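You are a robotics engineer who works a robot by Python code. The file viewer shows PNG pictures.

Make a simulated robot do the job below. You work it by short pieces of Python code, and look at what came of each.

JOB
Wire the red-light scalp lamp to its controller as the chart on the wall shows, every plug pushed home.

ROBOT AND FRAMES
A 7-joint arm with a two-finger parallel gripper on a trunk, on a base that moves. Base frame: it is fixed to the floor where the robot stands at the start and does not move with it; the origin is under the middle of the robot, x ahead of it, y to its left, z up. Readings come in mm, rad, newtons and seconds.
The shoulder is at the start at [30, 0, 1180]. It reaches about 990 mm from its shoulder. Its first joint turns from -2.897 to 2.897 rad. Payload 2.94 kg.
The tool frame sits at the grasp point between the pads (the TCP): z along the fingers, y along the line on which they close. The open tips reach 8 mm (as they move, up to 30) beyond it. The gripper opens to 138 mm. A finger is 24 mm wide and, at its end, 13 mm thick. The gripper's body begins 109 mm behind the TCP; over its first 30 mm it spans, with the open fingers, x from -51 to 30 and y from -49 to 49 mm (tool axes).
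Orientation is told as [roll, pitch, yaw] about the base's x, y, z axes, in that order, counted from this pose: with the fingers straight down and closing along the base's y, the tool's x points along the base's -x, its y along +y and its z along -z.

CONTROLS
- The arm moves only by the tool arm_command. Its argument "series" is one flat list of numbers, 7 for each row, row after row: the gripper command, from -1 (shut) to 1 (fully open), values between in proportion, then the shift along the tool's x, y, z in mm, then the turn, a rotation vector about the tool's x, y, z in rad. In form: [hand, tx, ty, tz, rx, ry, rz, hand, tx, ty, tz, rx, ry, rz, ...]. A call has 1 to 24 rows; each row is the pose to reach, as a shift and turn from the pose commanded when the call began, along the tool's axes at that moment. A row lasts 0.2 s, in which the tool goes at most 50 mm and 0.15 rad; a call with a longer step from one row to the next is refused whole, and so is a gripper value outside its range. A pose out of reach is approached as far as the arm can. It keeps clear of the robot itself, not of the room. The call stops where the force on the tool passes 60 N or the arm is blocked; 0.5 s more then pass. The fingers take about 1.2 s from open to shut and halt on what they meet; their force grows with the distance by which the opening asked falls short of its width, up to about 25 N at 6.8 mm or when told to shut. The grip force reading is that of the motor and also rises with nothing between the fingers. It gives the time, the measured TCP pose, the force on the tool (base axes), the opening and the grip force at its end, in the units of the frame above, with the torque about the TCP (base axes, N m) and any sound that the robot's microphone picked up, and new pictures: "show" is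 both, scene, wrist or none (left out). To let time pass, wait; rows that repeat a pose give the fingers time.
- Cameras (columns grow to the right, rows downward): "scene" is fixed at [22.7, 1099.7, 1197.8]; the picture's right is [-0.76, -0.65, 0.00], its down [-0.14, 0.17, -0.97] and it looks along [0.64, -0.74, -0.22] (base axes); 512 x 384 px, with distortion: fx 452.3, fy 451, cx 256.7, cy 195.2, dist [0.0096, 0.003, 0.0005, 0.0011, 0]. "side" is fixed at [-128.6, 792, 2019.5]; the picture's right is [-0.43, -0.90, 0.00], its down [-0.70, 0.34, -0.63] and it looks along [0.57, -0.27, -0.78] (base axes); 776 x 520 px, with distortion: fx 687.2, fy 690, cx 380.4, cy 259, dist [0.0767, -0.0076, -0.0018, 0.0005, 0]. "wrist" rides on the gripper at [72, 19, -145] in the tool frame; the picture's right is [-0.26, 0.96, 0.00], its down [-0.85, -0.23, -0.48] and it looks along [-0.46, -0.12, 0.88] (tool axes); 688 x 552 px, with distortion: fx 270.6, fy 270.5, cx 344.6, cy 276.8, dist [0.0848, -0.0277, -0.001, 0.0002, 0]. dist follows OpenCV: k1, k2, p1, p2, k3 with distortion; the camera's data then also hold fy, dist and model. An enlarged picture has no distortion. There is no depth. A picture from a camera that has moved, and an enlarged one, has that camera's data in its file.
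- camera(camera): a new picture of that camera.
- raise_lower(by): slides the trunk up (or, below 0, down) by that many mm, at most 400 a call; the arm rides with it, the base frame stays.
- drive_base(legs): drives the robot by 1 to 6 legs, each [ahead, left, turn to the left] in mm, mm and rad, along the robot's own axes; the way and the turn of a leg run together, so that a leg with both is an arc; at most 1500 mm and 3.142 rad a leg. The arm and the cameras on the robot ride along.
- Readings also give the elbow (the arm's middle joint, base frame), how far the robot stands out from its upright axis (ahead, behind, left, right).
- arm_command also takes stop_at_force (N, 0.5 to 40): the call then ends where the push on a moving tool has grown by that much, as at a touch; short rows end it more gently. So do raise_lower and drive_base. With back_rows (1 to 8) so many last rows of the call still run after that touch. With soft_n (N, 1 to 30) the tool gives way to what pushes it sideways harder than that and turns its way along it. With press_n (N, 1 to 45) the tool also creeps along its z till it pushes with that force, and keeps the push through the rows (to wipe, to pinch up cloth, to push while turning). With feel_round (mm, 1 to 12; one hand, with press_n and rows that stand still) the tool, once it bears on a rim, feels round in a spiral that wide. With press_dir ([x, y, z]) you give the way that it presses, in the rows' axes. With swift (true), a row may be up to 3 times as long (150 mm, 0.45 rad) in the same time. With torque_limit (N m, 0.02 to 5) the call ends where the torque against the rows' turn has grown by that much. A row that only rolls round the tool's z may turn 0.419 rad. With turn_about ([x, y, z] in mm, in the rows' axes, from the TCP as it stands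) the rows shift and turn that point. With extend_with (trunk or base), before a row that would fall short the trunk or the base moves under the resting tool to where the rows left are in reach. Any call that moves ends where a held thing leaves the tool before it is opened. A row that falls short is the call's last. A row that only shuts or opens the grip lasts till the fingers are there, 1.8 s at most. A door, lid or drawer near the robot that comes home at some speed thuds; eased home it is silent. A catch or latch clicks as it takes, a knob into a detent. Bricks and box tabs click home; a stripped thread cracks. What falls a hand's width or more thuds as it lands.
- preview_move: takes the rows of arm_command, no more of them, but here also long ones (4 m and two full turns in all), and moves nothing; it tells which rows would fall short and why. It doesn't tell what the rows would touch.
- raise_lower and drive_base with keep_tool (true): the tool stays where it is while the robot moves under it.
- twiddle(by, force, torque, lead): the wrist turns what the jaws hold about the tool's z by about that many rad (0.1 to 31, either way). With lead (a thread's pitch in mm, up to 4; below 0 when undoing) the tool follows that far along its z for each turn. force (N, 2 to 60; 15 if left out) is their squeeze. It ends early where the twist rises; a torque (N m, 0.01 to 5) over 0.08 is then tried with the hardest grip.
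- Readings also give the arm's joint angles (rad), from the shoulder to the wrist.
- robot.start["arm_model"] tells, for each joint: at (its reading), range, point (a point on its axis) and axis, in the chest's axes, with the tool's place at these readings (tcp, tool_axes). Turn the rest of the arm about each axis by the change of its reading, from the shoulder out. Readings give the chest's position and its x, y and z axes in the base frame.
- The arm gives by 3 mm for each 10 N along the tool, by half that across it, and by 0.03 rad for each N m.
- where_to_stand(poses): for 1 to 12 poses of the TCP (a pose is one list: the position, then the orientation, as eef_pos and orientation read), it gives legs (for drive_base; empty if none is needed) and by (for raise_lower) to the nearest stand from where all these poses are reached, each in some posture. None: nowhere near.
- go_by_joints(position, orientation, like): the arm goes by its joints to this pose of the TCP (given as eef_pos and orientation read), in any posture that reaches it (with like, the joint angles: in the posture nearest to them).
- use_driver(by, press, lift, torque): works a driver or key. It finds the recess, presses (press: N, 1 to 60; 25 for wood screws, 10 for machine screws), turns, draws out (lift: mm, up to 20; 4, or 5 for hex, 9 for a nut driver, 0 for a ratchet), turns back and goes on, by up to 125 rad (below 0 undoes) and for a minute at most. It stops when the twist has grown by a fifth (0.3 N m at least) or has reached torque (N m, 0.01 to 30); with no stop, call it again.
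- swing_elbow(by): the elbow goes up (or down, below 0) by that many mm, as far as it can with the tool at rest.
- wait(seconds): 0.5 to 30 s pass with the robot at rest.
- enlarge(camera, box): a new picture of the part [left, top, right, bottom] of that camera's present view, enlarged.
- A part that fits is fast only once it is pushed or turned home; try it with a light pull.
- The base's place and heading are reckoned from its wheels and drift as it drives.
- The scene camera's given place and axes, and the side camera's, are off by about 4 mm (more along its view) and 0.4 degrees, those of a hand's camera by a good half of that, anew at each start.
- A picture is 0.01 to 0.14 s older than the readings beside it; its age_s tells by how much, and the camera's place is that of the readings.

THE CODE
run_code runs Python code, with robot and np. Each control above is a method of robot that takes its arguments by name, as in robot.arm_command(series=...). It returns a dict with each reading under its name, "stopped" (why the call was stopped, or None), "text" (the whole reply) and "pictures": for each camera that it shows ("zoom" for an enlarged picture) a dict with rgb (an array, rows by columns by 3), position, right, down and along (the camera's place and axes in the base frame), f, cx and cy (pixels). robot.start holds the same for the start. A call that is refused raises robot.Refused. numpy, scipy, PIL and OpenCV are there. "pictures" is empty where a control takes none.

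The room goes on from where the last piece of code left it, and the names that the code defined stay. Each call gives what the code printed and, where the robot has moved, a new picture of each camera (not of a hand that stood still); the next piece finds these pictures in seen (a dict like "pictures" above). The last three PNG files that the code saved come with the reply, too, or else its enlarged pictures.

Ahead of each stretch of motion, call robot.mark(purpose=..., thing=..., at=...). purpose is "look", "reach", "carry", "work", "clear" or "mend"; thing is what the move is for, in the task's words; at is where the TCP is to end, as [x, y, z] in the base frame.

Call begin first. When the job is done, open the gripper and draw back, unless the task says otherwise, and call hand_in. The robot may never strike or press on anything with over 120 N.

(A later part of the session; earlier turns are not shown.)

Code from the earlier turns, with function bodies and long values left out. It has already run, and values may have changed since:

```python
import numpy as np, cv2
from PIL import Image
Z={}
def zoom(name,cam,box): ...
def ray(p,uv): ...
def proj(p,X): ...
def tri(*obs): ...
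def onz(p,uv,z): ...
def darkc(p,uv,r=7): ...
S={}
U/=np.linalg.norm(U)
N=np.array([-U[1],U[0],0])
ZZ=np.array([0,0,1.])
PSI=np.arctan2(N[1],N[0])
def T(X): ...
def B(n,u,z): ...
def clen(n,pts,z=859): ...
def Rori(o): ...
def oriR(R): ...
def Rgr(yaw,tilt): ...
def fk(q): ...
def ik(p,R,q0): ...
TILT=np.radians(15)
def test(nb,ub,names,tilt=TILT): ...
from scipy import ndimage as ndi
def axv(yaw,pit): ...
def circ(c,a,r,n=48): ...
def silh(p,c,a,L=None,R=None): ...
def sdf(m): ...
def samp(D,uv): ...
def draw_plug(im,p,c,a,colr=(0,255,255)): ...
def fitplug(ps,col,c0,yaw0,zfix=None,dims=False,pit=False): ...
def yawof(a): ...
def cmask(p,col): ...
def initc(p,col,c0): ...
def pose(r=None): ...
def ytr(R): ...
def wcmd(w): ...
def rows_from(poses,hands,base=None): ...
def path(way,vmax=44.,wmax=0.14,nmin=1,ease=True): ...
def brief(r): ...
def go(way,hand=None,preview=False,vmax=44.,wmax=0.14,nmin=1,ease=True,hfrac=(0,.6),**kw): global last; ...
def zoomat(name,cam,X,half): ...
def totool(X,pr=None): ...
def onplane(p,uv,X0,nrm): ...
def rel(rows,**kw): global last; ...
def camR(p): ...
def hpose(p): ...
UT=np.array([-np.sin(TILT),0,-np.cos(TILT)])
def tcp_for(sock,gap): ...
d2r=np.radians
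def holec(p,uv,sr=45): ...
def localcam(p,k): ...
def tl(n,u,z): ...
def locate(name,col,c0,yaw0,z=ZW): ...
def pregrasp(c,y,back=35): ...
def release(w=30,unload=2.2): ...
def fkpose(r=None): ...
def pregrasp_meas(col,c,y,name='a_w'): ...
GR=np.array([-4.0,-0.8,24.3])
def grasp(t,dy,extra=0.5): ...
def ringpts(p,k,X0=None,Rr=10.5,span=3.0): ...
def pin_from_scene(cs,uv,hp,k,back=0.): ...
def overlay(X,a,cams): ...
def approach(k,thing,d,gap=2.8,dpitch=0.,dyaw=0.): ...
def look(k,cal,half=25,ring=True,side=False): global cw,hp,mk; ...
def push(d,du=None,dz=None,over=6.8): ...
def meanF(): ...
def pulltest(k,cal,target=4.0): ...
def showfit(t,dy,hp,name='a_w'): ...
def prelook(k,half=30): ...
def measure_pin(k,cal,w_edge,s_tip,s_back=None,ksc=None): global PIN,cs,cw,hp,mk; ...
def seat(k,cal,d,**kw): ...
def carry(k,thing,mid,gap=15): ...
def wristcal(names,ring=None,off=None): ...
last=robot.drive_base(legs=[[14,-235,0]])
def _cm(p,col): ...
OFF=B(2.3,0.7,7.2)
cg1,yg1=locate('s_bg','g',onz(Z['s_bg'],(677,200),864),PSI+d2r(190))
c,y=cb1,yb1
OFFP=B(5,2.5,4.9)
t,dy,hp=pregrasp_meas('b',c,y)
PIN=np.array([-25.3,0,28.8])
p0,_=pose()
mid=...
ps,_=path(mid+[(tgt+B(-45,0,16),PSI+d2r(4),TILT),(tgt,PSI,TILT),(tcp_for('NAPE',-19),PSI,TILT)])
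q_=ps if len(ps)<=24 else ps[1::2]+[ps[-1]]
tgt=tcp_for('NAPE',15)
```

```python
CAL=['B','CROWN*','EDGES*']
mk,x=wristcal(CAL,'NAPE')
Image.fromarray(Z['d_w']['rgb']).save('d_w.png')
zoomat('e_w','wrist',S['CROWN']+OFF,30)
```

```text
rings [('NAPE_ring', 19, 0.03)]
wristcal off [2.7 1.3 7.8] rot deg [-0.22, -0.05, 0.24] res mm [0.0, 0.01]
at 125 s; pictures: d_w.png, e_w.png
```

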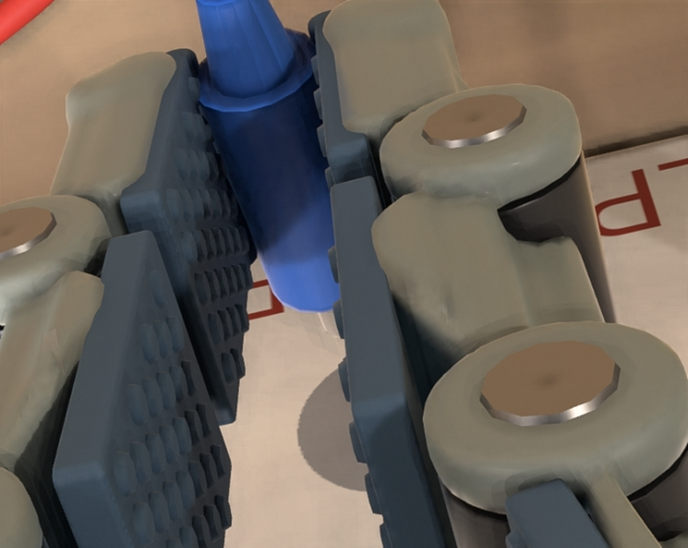

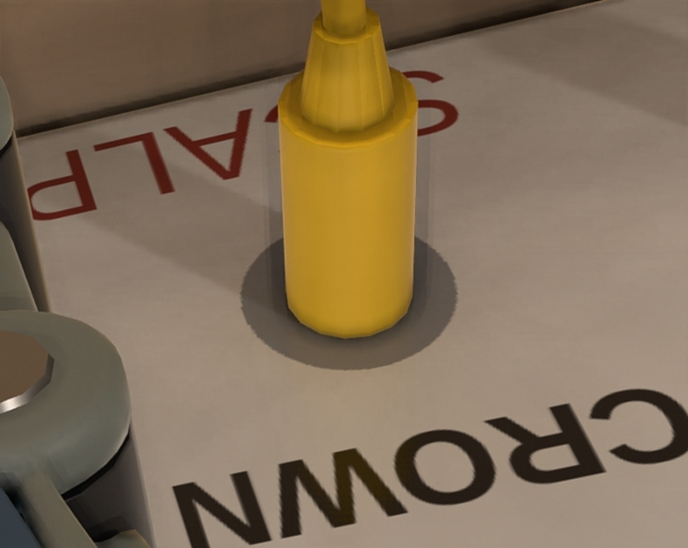

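```python
def ringpts(p,k,X0=None,Rr=11.04,span=2.2):
    X0=S[k] if X0 is None else X0
    im=cv2.GaussianBlur(p['rgb'].astype(np.float32),(0,0),1.0);g=im.mean(2);sat=(im.max(2)-im.min(2))/(im.max(2)+1);rb=im[...,0]-im[...,2];out=[]
    rs=np.linspace(Rr-span,Rr+span,61)
    for t in np.linspace(0,2*np.pi,72,endpoint=False):
        e=np.cos(t)*U+np.sin(t)*ZZ;uv=proj(p,X0+rs[:,None]*e)
        if uv.min()<2 or uv[:,0].max()>g.shape[1]-3 or uv[:,1].max()>g.shape[0]-3: continue
        v=samp(g,uv);a,b=np.median(v[:8]),np.median(v[-8:])
        if not(1.18<b/a<2.0) or samp(rb,uv).min()<3 or samp(sat,uv).max()>.36 or v.min()<a*.8 or v.max()>b*1.1: continue
        gr=np.gradient(v);i=np.argmax(gr)
        if i<6 or i>54 or v[i+5]-v[i-5]<.6*(b-a): continue
        w=np.clip(gr[i-4:i+5],0,None)**2;out.append((uv[i-4:i+5]*w[:,None]).sum(0)/w.sum())
    return np.array(out)
d=measure_pin('NAPE',CAL,(320,318),(237,187),(486,216))
if abs(d[1])<5 and abs(d[2])<5 and -20<d[0]<-8:
    approach('NAPE','blue lead plug into lamp socket NAPE',d,gap=3.2)
    d=look('NAPE',CAL)
```

```text
rings [('CROWN_ring', 25, 0.09), ('EDGES_ring', 19, 0.05), ('NAPE_ring', 20, 0.05)]
wristcal off [2.8 1.3 7.7] rot deg [-0.2, -0.06, 0.26] res mm [0.01, 0.01]
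pin-sock [-15.9   0.9   0.5] in tool [-25.8   0.3  29.6] hand ypr [ 0.2 15.3 -0.4]
axis deg [57.3 -1.3 -0. ] 48.2
t 125.6 stop None | nuz [ 868.2 -388.6  924.7] yawrel -0.1 tilt 15.2 roll -0.1 | F [-0.5 -0.4  0.4] w 13.0 g 24.5 q [-0.08, 1.23, 0.92, 1.04, -1.15, 1.09, 0.98]
    joints allow a turn about the tool's z of: [2.094, -4.014]
rings [('CROWN_ring', 23, 0.08), ('EDGES_ring', 18, 0.04), ('NAPE_ring', 19, 0.05)]
wristcal off [3.  1.2 7.7] rot deg [-0.2, -0.05, 0.27] res mm [0.01, 0.01]
model pin-sock [-3.1  0.2 -0.8] hand ypr [ 0.2 15.2 -0.4]
at 126 s; pictures: scene, wrist, side, o1.png, d_w.png, d_c.png
```

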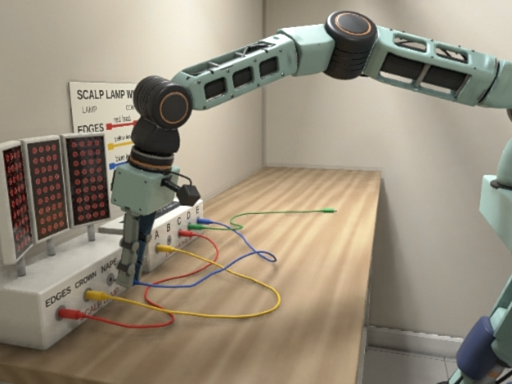

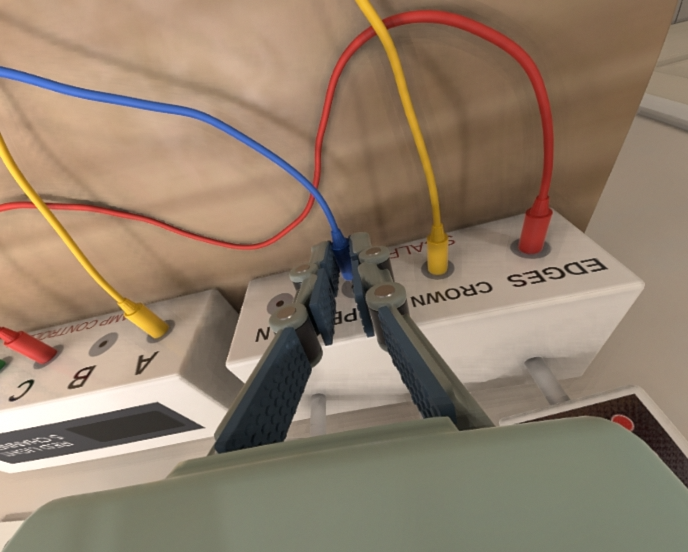

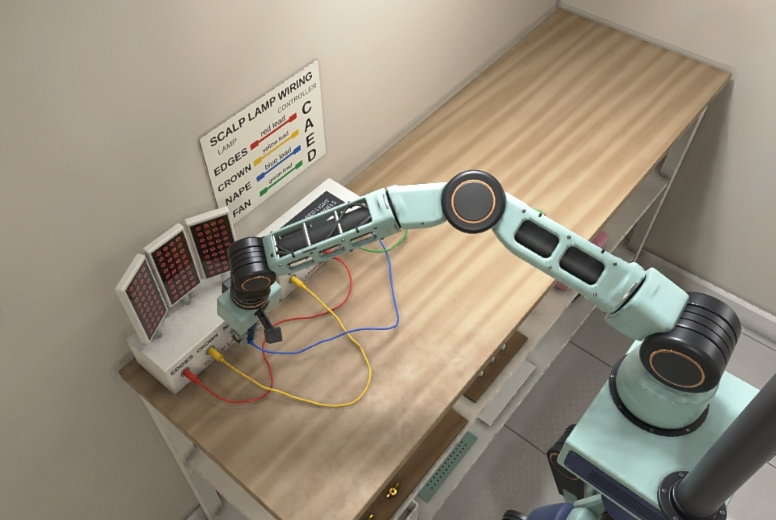

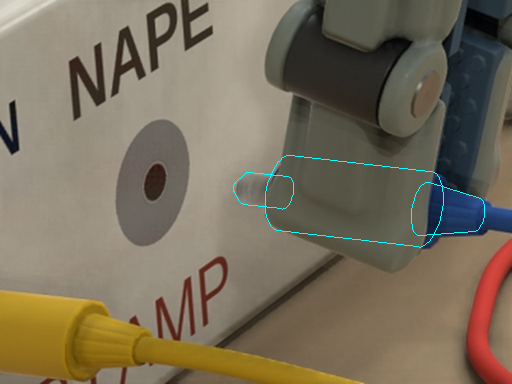

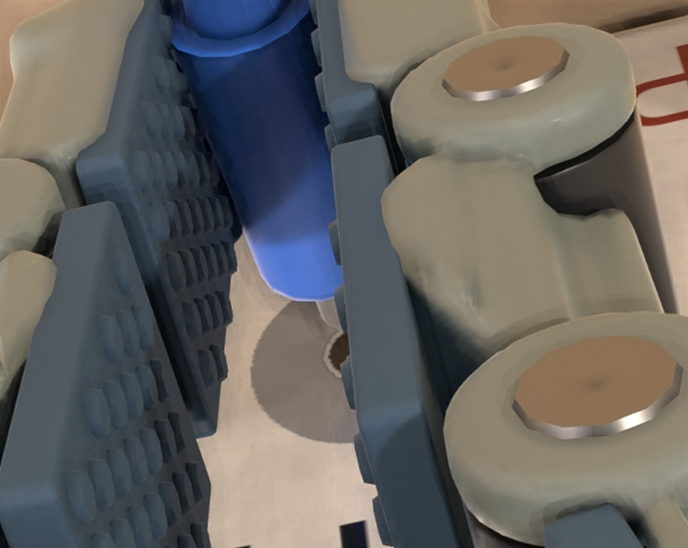

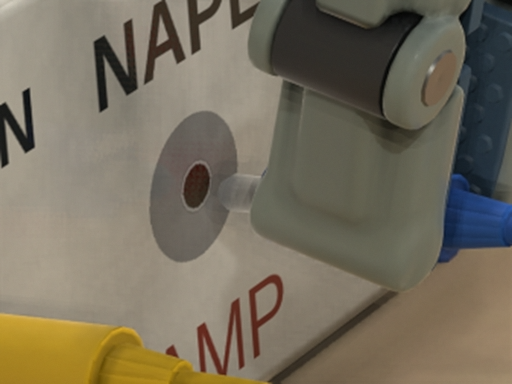

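```python
def pulltest(k,cal,target=3.5):
    F=-meanF()[0];st=float(np.clip(F/7.6,1.6,2.3));s_=(F+target)/st
    rel([(-1,tl(-s_*f_,0,0)) for f_ in (.35,.65,.87,1,1,1)],show='none')
    mk,x=wristcal(cal);hp=hpose(mk(robot.camera(camera='wrist')['pictures']['wrist']));d=T(hp[0]+hp[1]@PIN-S[k]);print('pull',meanF(),'pin-sock',d);return d
seat('NAPE',CAL,np.array([-3.2,0.2,-0.7]))
zoom('s_bg','side',[420,160,560,255])
cg1,yg1=locate('s_bg','g',cg1,yg1)
im=Image.fromarray(Z['s_bg']['rgb']);draw_plug(im,Z['s_bg'],cg1,axv(yg1,0));im.save('s_bg.png')
```

```text
t 128.8 stop None | nuz [ 881.8 -389.1  924.9] yawrel 0.0 tilt 14.4 roll -0.4 | F [-14.6   4.1   1.4] w 12.2 g 24.7 q [-0.12, 1.27, 0.92, 0.91, -1.12, 1.13, 0.9]
    mean force: [-11.66, -9.2, 1.33]
    joints allow a turn about the tool's z of: [2.269, -3.84]
    heard: snap
rings [('CROWN_ring', 15, 0.03), ('EDGES_ring', 12, 0.02)]
wristcal off [4.2 2.1 6.9] rot deg [-0.25, -0.06, 0.22] res mm [-0.0, 0.0]
model pin-sock [10.4 -0.3  0.2] hand ypr [ 0.2 14.4 -0.7]
t 130.1 stop None | nuz [ 881.3 -388.8  924.4] yawrel -0.0 tilt 15.6 roll -0.1 | F [ 3.3 -1.5 -3. ] w 12.2 g 25.0 q [-0.1, 1.25, 0.91, 0.97, -1.13, 1.1, 0.94]
    mean force: [2.93, 2.54, -2.49]
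    joints allow a turn about the tool's z of: [2.094, -3.84]
rings [('CROWN_ring', 13, 0.03), ('EDGES_ring', 10, 0.02)]
wristcal off [3.6 1.7 5.6] rot deg [-0.25, -0.04, 0.33] res mm [0.0, 0.01]
pull [ 3.7 -1.1 -2.5] pin-sock [10.4 -0.2  0.4]
s_bg [625.3 277.  864.1] yawrel 194.8 res 0.10
at 130 s; pictures: scene, wrist, side, d_w.png, d_c.png, s_bg.png
```

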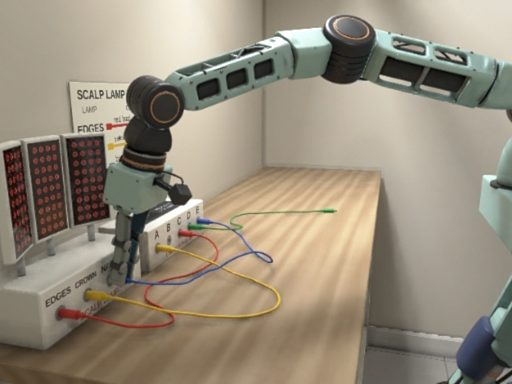

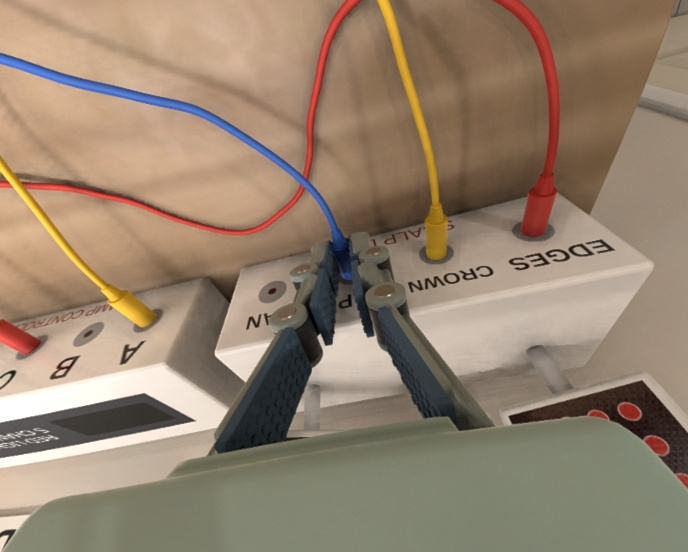

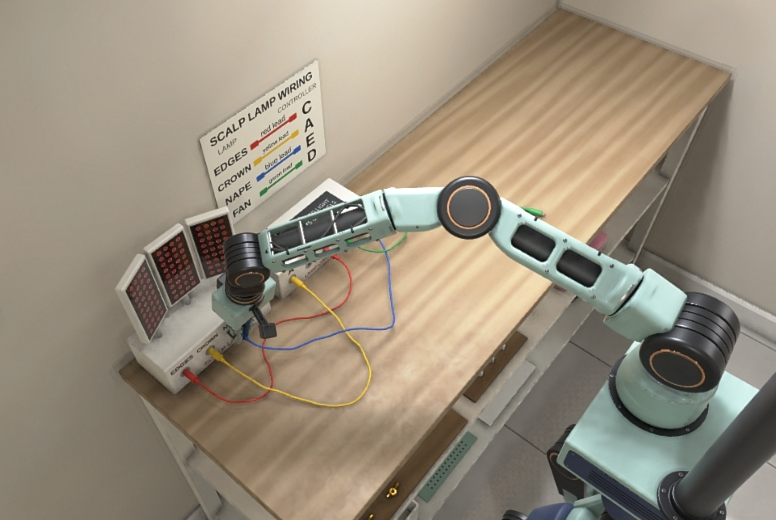

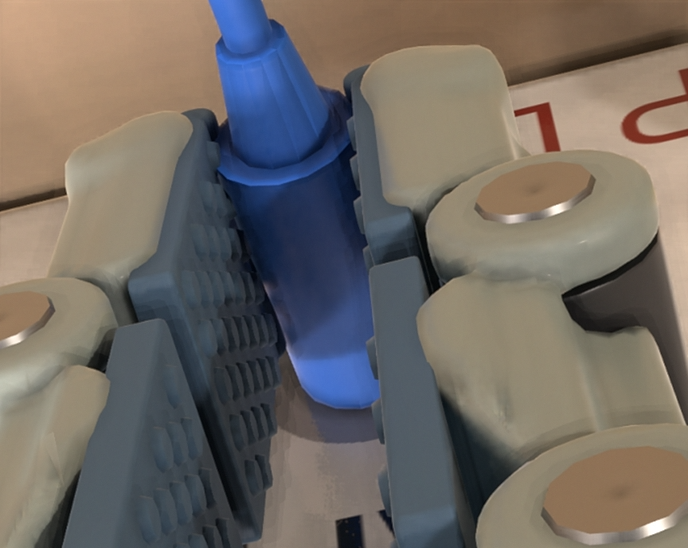

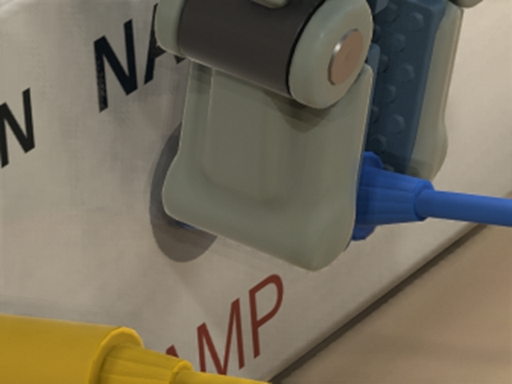

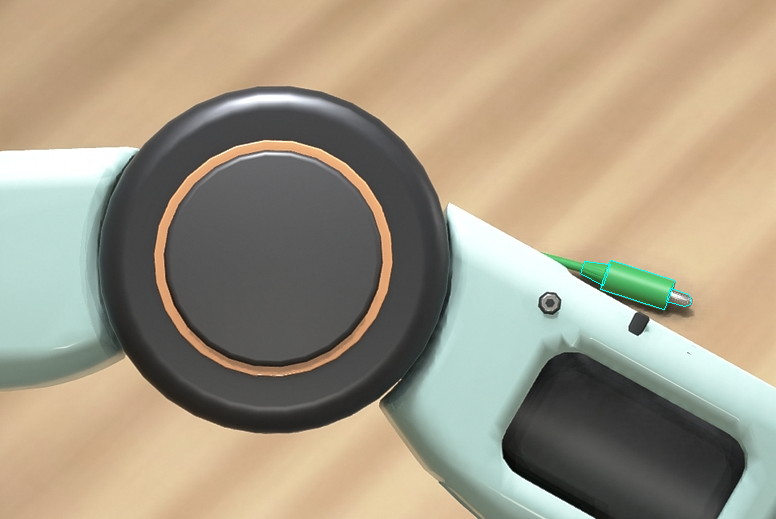

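```python
c,y=cg1,yg1-2*np.pi;OFFP=B(4.5,0,4.7)
p0,_=pose()
way=[(p0+B(-14,0,40),PSI,TILT),(B(810,-290,1005),PSI+d2r(-20),TILT),(B(720,20,1010),PSI+d2r(-90),TILT),(pregrasp(c,y,62),y+d2r(12),TILT),(pregrasp(c,y),y,TILT)]
ps,_=path(way+[(pregrasp(c,y,0),y,TILT)]);print(len(ps));q_=ps[1::2]+[ps[-1]];txt=robot.preview_move(series=rows_from(q_,[wcmd(30)]*len(q_)))['text'];print(txt)
if 'every row' in txt:
    robot.mark(purpose='clear',thing='blue lead plug in socket NAPE',at=(p0+B(-12,0,38)).tolist())
    release(w=30,unload=1.8)
    robot.mark(purpose='reach',thing='green lead, second plug',at=pregrasp(c,y,0).tolist())
    go(way,show='none')
    zoomat('a_w','wrist',c+OFFP+[0,0,5],45);t,dy,hp=pregrasp_meas('g',c,y);showfit(t,dy,hp);zoomat('a_c','scene',c+[0,0,20],50);zoom('s_m','side',[170,200,440,420])
```

```text
24
every row is in reach
t 131.0 stop None | nuz [ 881.8 -389.6  927.5] yawrel 0.0 tilt 15.2 roll -0.2 | F [ 0.1  0.2 -0.5] w 30.3 g 0.1 q [-0.1, 1.26, 0.92, 0.95, -1.13, 1.11, 0.92]
    joints allow a turn about the tool's z of: [2.094, -3.84]
t 136.1 stop None | nuz [645.5 272.  920.3] yawrel -165.2 tilt 15.0 roll -0.3 | F [-0.3 -0.  -0.4] w 30.3 g 0.0 q [0.85, 0.95, 0.41, 1.32, -0.56, 1.17, 2.6]
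    joints allow a turn about the tool's z of: [1.222, -5.934]
z cam/eef/fk [922.6 920.3] 920.0
a_w [630.  276.2 869.7] yawrel -166.5 res 0.12
plug in tool [-1.2  0.9 55. ] dyaw -1.2
at 136 s; pictures: scene, wrist, side, a_w.png, a_c.png, s_m.png
```

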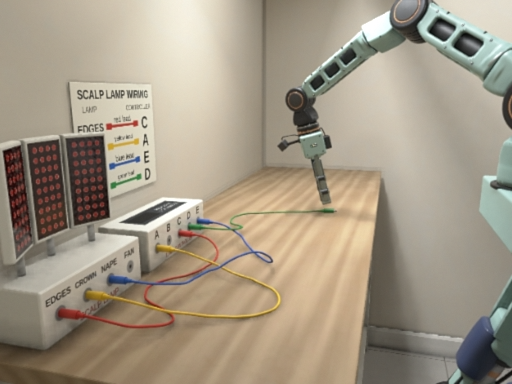

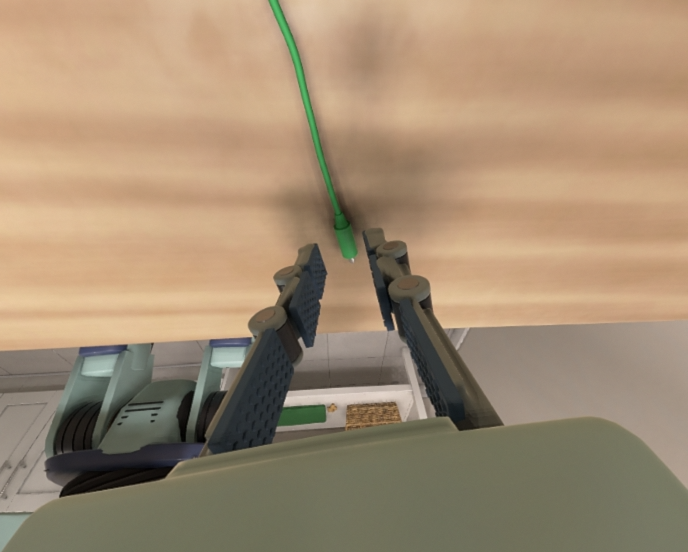

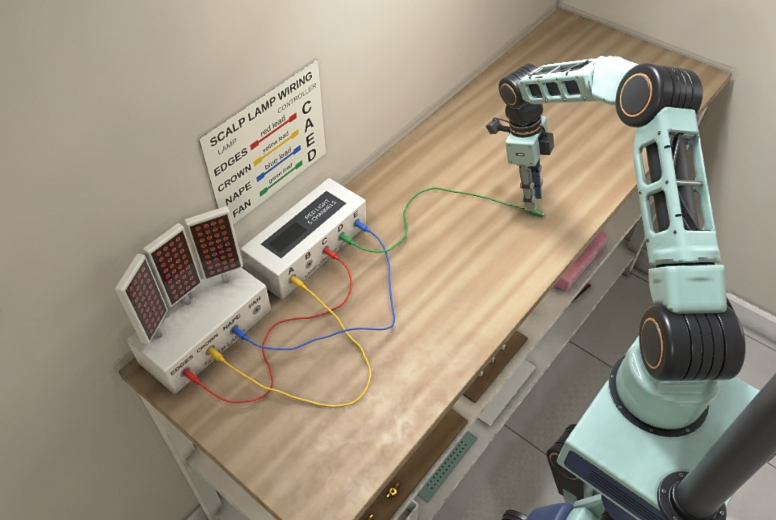

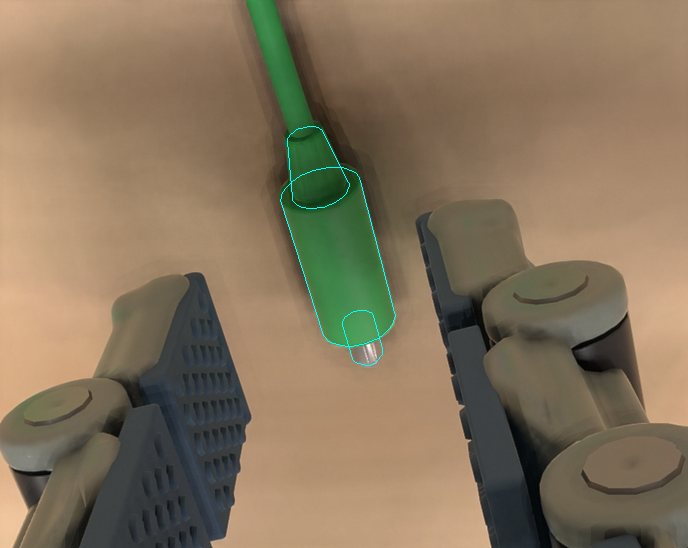

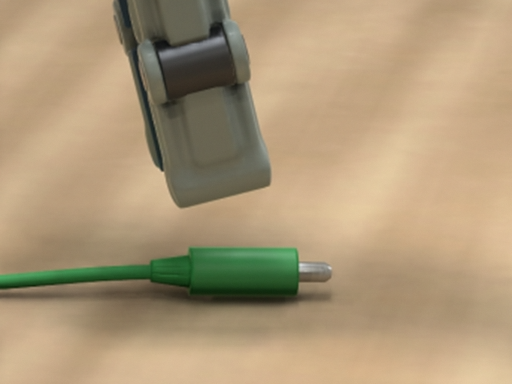

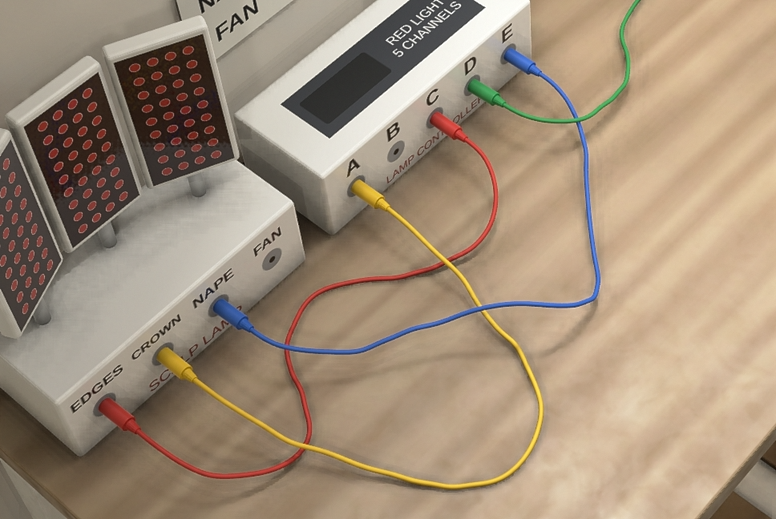

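```python
yv=hp[1][:,1]
f_=[T(onplane(Z['a_c'],uv,c+yv*(-0.8-t[1]-26.5),yv))[2] for uv in[(178,208),(271,185)]];pz=T(onplane(Z['a_c'],(332,271),c,yv))[2]
print('tip over plug',np.mean(f_)-pz,'(32.5 went with a 36.6 descent); planned',(t-GR)@(-UT))
zoom('c_m','scene',[100,205,300,320])
mb=cmask(Z['c_m'],'b');D_=ndi.distance_transform_edt(~mb)
for uv in[(285,347),(320,352),(360,349),(420,327),(480,308),(540,304),(595,296),(592,230),(585,150)]:
    zs=np.arange(858,950,1.);X=np.array([onz(Z['s_m'],uv,z) for z in zs]);e=samp(D_,proj(Z['c_m'],X));ok=zs[e<0.5]
    print(uv,[T(x).round().tolist() for x in X[e<0.5][::4]])
```

```text
tip over plug 26.8969418875123 (32.5 went with a 36.6 descent); planned 30.39442562906243
(285, 347) [[831.0, -382.0, 894.0]]
(320, 352) [[808.0, -366.0, 890.0]]
(360, 349) [[788.0, -341.0, 885.0], [786.0, -343.0, 889.0]]
(420, 327) [[760.0, -299.0, 894.0]]
(480, 308) [[730.0, -259.0, 905.0], [709.0, -279.0, 949.0]]
(540, 304) [[698.0, -222.0, 899.0], [693.0, -227.0, 909.0]]
(595, 296) []
(592, 230) [[730.0, -115.0, 859.0], [726.0, -120.0, 868.0]]
(585, 150) [[783.0, -59.0, 875.0], [781.0, -62.0, 879.0]]
at 136 s; pictures: c_m.png
```

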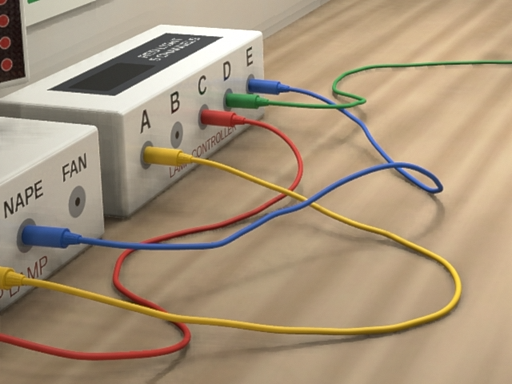

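```python
grasp(t,dy,0.5)
if 11.5<last['width']<14.5:
    PIN=np.array([-25.3,0,29.]);p0,_=pose();OFF=B(3,1.3,7.4)
    robot.mark(purpose='carry',thing='green lead plug to lamp socket FAN',at=tcp_for('FAN',0).tolist())
    go([(p0+B(5,-5,42),PSI+d2r(-158),TILT),(B(680,190,990),PSI+d2r(-95),TILT),(B(715,20,1005),PSI+d2r(-25),TILT),(B(745,-170,1005),PSI+d2r(12),TILT)],show='none')
    zoom('s_m','side',[290,170,560,350]);zoom('c_m','scene',[150,190,350,320])
```

```text
t 137.1 stop None | nuz [642.6 275.3 892. ] yawrel -166.5 tilt 15.0 roll -0.3 | F [-0.2 -0.1 -0.6] w 30.3 g 0.0 q [0.85, 1.0, 0.38, 1.32, -0.57, 1.13, 2.62]
    joints allow a turn about the tool's z of: [1.222, -5.934]
t 138.0 stop None | nuz [642.6 275.5 891.5] yawrel -166.5 tilt 14.8 roll -0.0 | F [-0.7  0.4  2.5] w 13.4 g 25.0 q [0.85, 1.0, 0.38, 1.32, -0.57, 1.12, 2.62]
    mean force: [0.22, -1.01, 1.27]
    joints allow a turn about the tool's z of: [1.222, -5.934]
t 143.3 stop None | nuz [ 744.3 -170.9 1005.1] yawrel 11.8 tilt 15.2 roll 0.4 | F [ 0.  -0.3 -0.5] w 12.5 g 24.9 q [0.7, 0.78, 1.15, 1.9, -1.04, 0.83, 0.73]
    joints allow a turn about the tool's z of: [4.014, -3.84]
at 143 s; pictures: scene, wrist, side, s_m.png, c_m.png
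```

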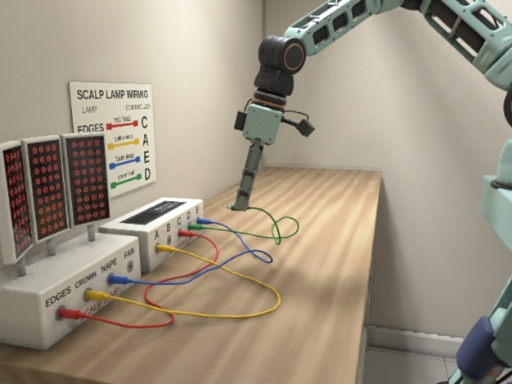

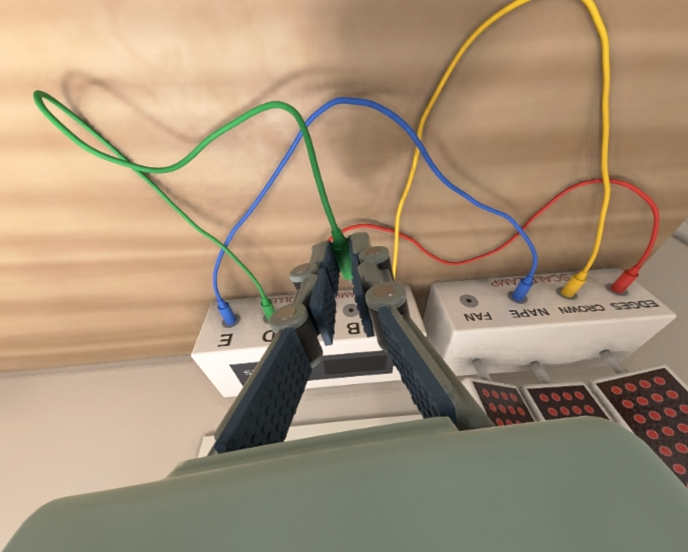

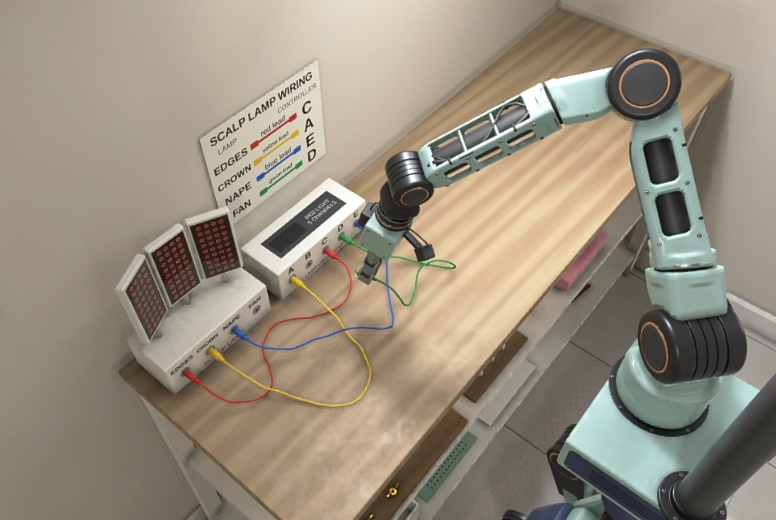

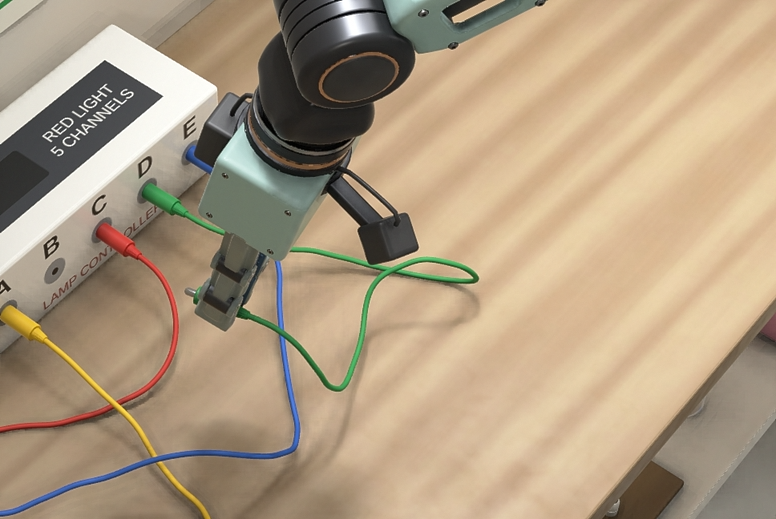

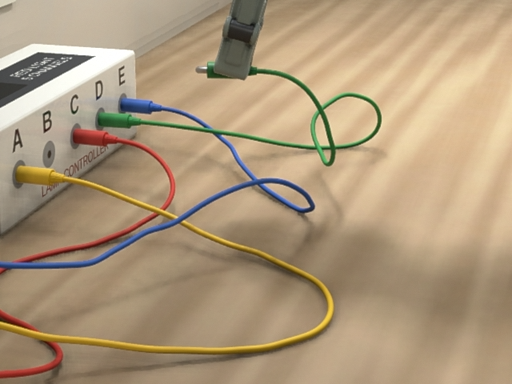

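```python
tgt=tcp_for('FAN',15)
go([(B(805,-295,985),PSI+d2r(8),TILT),(tgt+B(-16,1,16),PSI+d2r(1),TILT),(tgt,PSI,TILT)],show='none',vmax=26)
zoom('s_m','side',[230,200,470,380]);zoomat('d_w','wrist',S['FAN']+OFF-22*N,30);zoomat('d_c','scene',S['FAN']-20*N,33)
```

```text
t 146.0 stop None | nuz [ 855.8 -326.8  924.8] yawrel 0.2 tilt 14.7 roll -0.2 | F [ 1.1 -0.2 -0.6] w 12.5 g 24.5 q [0.07, 1.14, 0.9, 1.25, -1.12, 1.0, 0.99]
    joints allow a turn about the tool's z of: [3.142, -4.014]
at 146 s; pictures: scene, wrist, side, s_m.png, d_w.png, d_c.png
```

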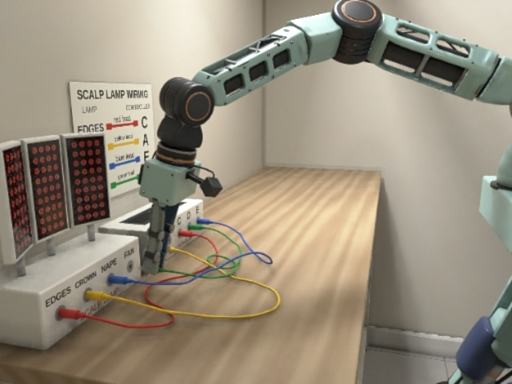

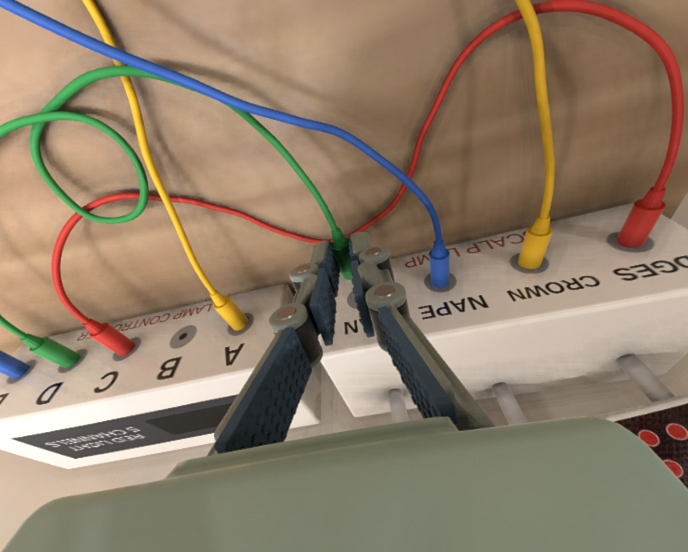

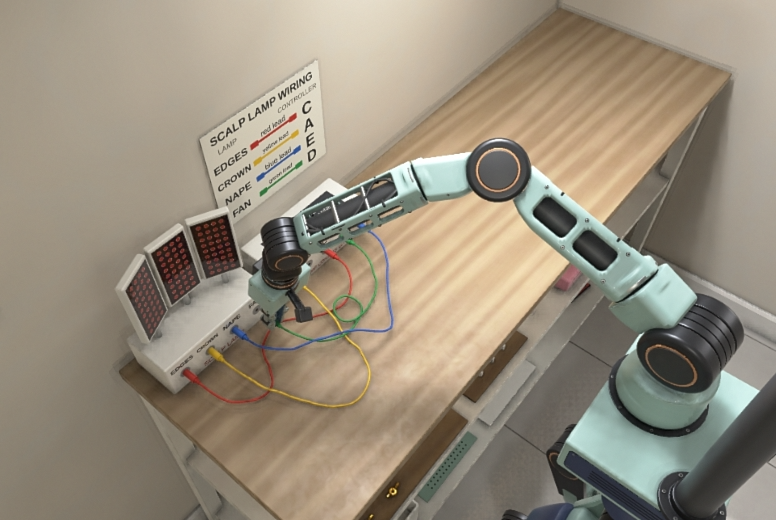

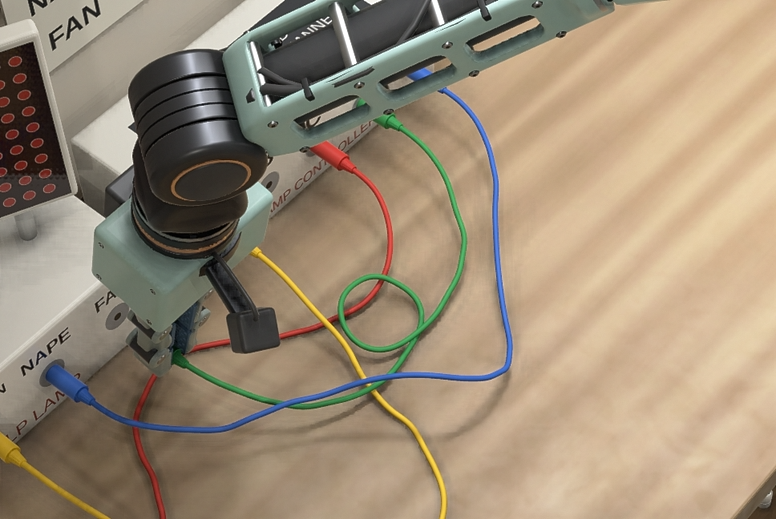

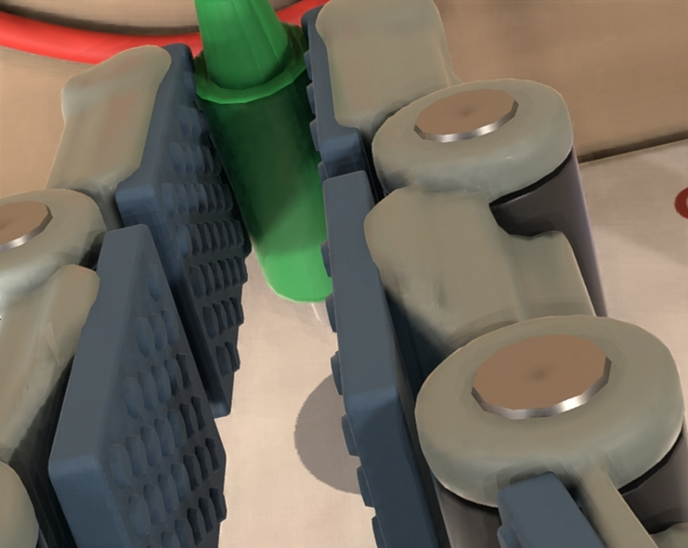

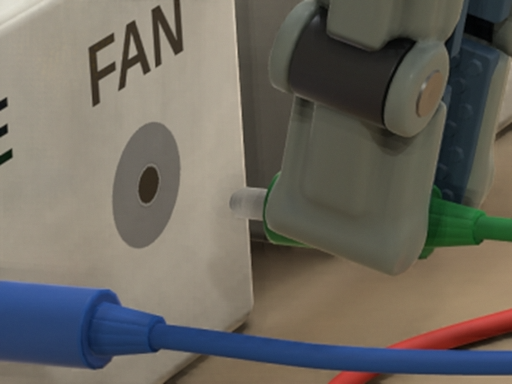

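```python
CAL=['B','NAPE*','CROWN*','A*']
d=measure_pin('FAN',CAL,(312,307),(231,202),(480,226))
if abs(d[1])<5 and abs(d[2])<5 and -20<d[0]<-8:
    approach('FAN','green lead plug into lamp socket FAN',d,gap=3.2)
    d=look('FAN',CAL)
```

```text
rings [('NAPE_ring', 25, 0.1), ('CROWN_ring', 18, 0.06), ('A_ring', 50, 0.05), ('FAN_ring', 21, 0.07)]
wristcal off [4.4 2.  7.7] rot deg [-0.19, 0.03, 0.26] res mm [-0.0, 0.02]
pin-sock [-15.2   1.7  -2.2] in tool [-25.8   0.2  30.3] hand ypr [ 0.5 14.8 -0.5]
axis deg [57.3 -1.5 -0.6] 47.5
t 146.9 stop None | nuz [ 867.4 -328.6  926.5] yawrel 0.3 tilt 14.7 roll -0.2 | F [-0.2  0.5 -0.1] w 12.5 g 25.1 q [0.05, 1.16, 0.9, 1.18, -1.11, 1.02, 0.95]
    joints allow a turn about the tool's z of: [2.967, -4.014]
rings [('NAPE_ring', 19, 0.09), ('CROWN_ring', 12, 0.05), ('A_ring', 47, 0.07), ('FAN_ring', 17, 0.08)]
wristcal off [5.2 1.3 7.1] rot deg [-0.19, 0.05, 0.39] res mm [0.03, -0.01]
model pin-sock [-3.1 -0.4 -0. ] hand ypr [ 0.6 14.8 -0.5]
at 147 s; pictures: scene, wrist, side, o1.png, d_w.png, d_c.png
```

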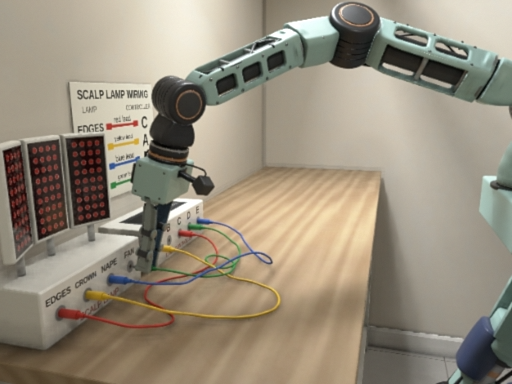

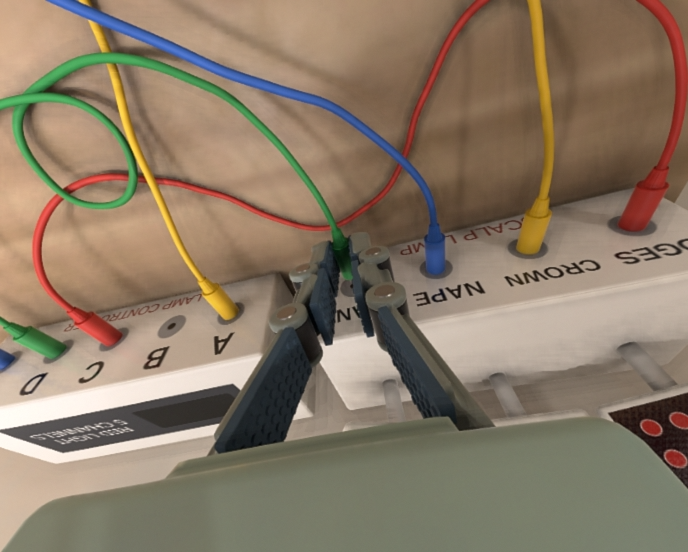

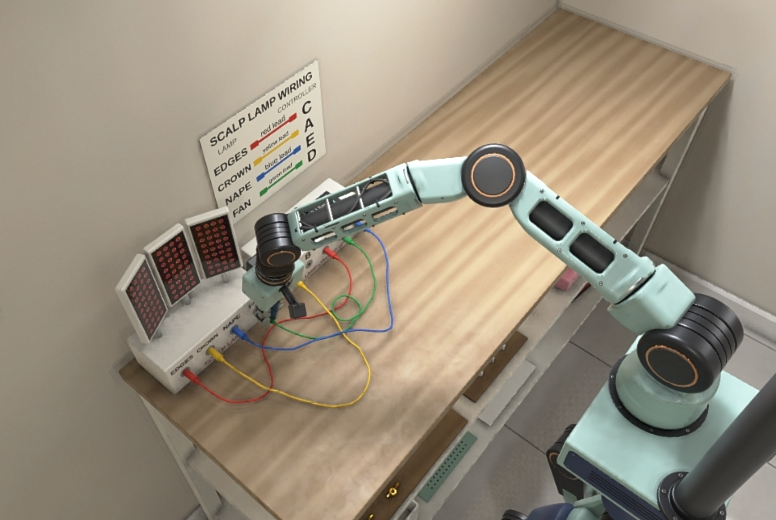

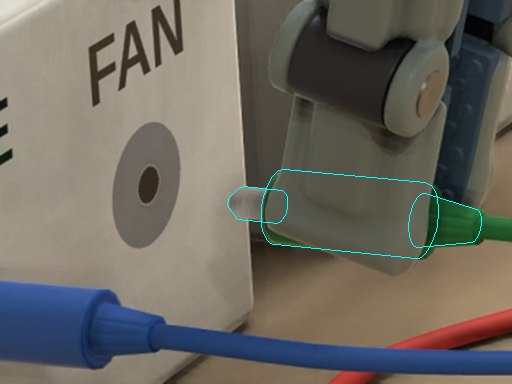

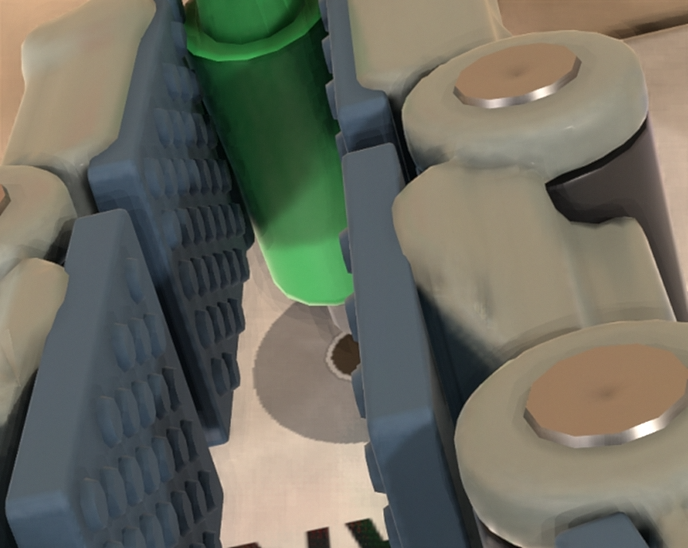

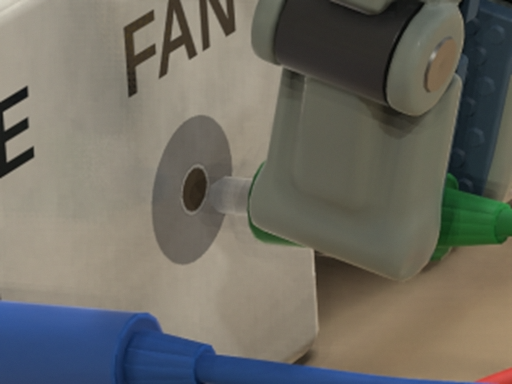

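```python
ok=seat('FAN',CAL,np.array([-3.1,-0.3,-0.2]));print(ok)
```

```text
t 149.8 stop None | nuz [ 880.9 -328.2  926.1] yawrel 0.2 tilt 13.9 roll -0.5 | F [-14.1   3.    1.2] w 12.5 g 25.2 q [0.02, 1.2, 0.9, 1.07, -1.08, 1.07, 0.87]
    mean force: [-12.54, -8.41, 1.42]
    joints allow a turn about the tool's z of: [2.967, -3.84]
    heard: snap
rings [('NAPE_ring', 25, 0.06), ('CROWN_ring', 17, 0.05), ('A_ring', 51, 0.04)]
wristcal off [2.6 1.2 7.3] rot deg [-0.13, -0.0, 0.44] res mm [-0.0, -0.01]
model pin-sock [10.1  0.2 -0. ] hand ypr [ 0.5 13.8 -0.6]
t 151.1 stop None | nuz [ 880.  -329.2  926.4] yawrel 0.3 tilt 14.9 roll -0.1 | F [ 1.8 -1.  -0.1] w 12.5 g 25.0 q [0.04, 1.18, 0.89, 1.12, -1.1, 1.03, 0.9]
    mean force: [1.33, 2.07, -0.33]
    joints allow a turn about the tool's z of: [2.967, -3.84]
rings [('NAPE_ring', 28, 0.07), ('CROWN_ring', 21, 0.08), ('A_ring', 51, 0.05)]
wristcal off [2.8 0.9 7.3] rot deg [-0.15, 0.01, 0.34] res mm [-0.0, -0.01]
pull [ 2.1 -1.3 -0.3] pin-sock [10.1  0.2  0.1]
True
at 151 s; pictures: scene, wrist, side, d_w.png, d_c.png
```

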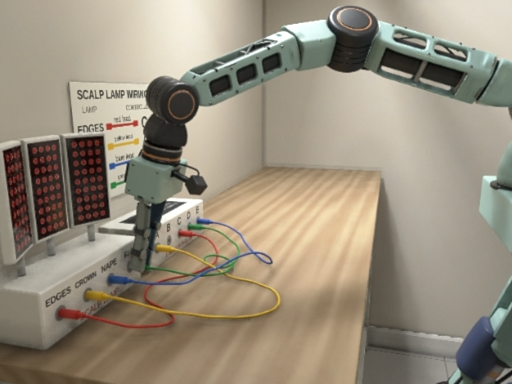

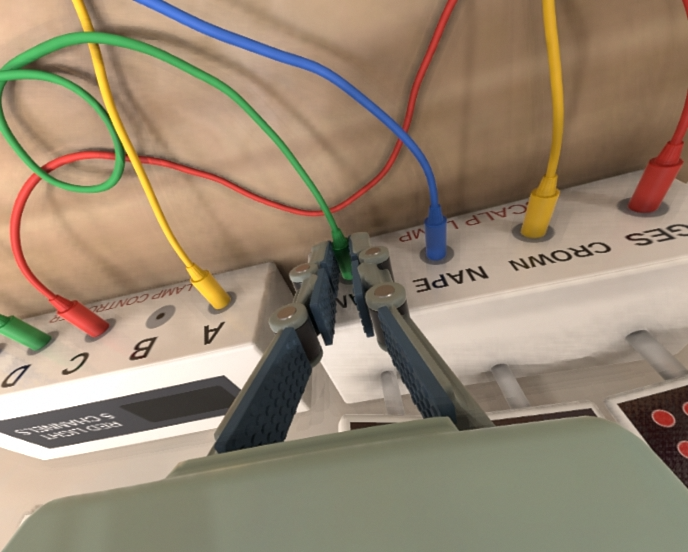

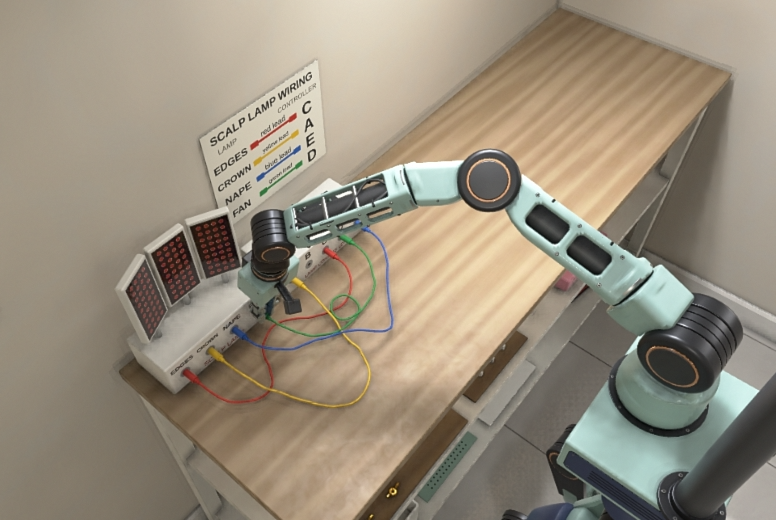

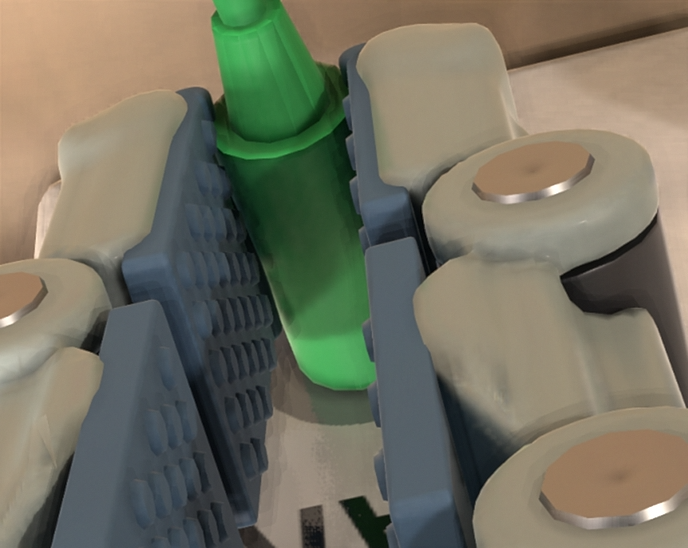

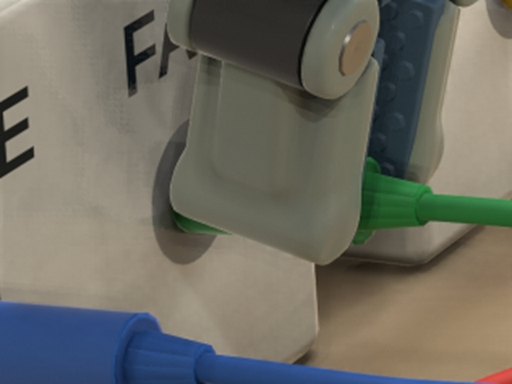

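```python
p0,_=pose();end=B(640,-150,1110)
robot.mark(purpose='clear',thing='green lead plug in socket FAN',at=end.tolist())
release(w=30,unload=1.1)
go([(p0+B(-14,0,42),PSI,TILT),(B(790,-280,1040),PSI,TILT*.8),(end,PSI,TILT*.4)],hand=1.0,hfrac=(.35,1.),show='none')
zoom('f_s','side',[165,200,415,415]);zoom('f_l','scene',[45,255,165,335]);zoom('f_c','scene',[145,205,225,265])
# seat check: rear face of each plug's body, against the socket face
for k,col in [('EDGES','r'),('CROWN','y'),('NAPE','b'),('FAN','g'),('A','y'),('C','r'),('D','g'),('E','b')]:
    full=robot.camera(camera='side')['pictures']['side'];uv=proj(full,S[k]-14*N)
    p=robot.enlarge(camera='side',box=[int(uv[0]-30),int(uv[1]-20),int(uv[0]+30),int(uv[1]+20)])['pictures']['zoom']
    Dm=sdf(cmask(p,col));gs=np.arange(-3,6,.1);es=[]
    for g in gs:
        X,w=silh(p,S[k]+(0.37-13.5-g)*N,N);v=samp(Dm,proj(p,X))[24:];w=w[24:];es.append(np.sum(w*v**2))
    print(k,col,'gap mm %.1f'%gs[np.argmin(es)])
```

```text
t 152.0 stop None | nuz [ 879.1 -328.   926.3] yawrel 0.3 tilt 14.9 roll -0.1 | F [-0.5  1.  -0.1] w 30.3 g 0.1 q [0.04, 1.18, 0.89, 1.12, -1.1, 1.03, 0.91]
    joints allow a turn about the tool's z of: [2.967, -3.84]
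t 154.5 stop None | nuz [ 638.6 -152.5 1110.9] yawrel -0.2 tilt 5.9 roll 0.1 | F [-0.7 -0.1  0. ] w 138.1 g 0.1 q [1.02, 0.52, 1.49, 1.99, -0.65, 1.1, 0.74]
    joints allow a turn about the tool's z of: [2.618, -4.189]
EDGES r gap mm 1.8
CROWN y gap mm 1.9
NAPE b gap mm 2.2
FAN g gap mm 2.2
A y gap mm 2.3
C r gap mm 2.4
D g gap mm 2.5
E b gap mm 2.7
at 154 s; pictures: scene, wrist, side, f_s.png, f_l.png, f_c.png
```

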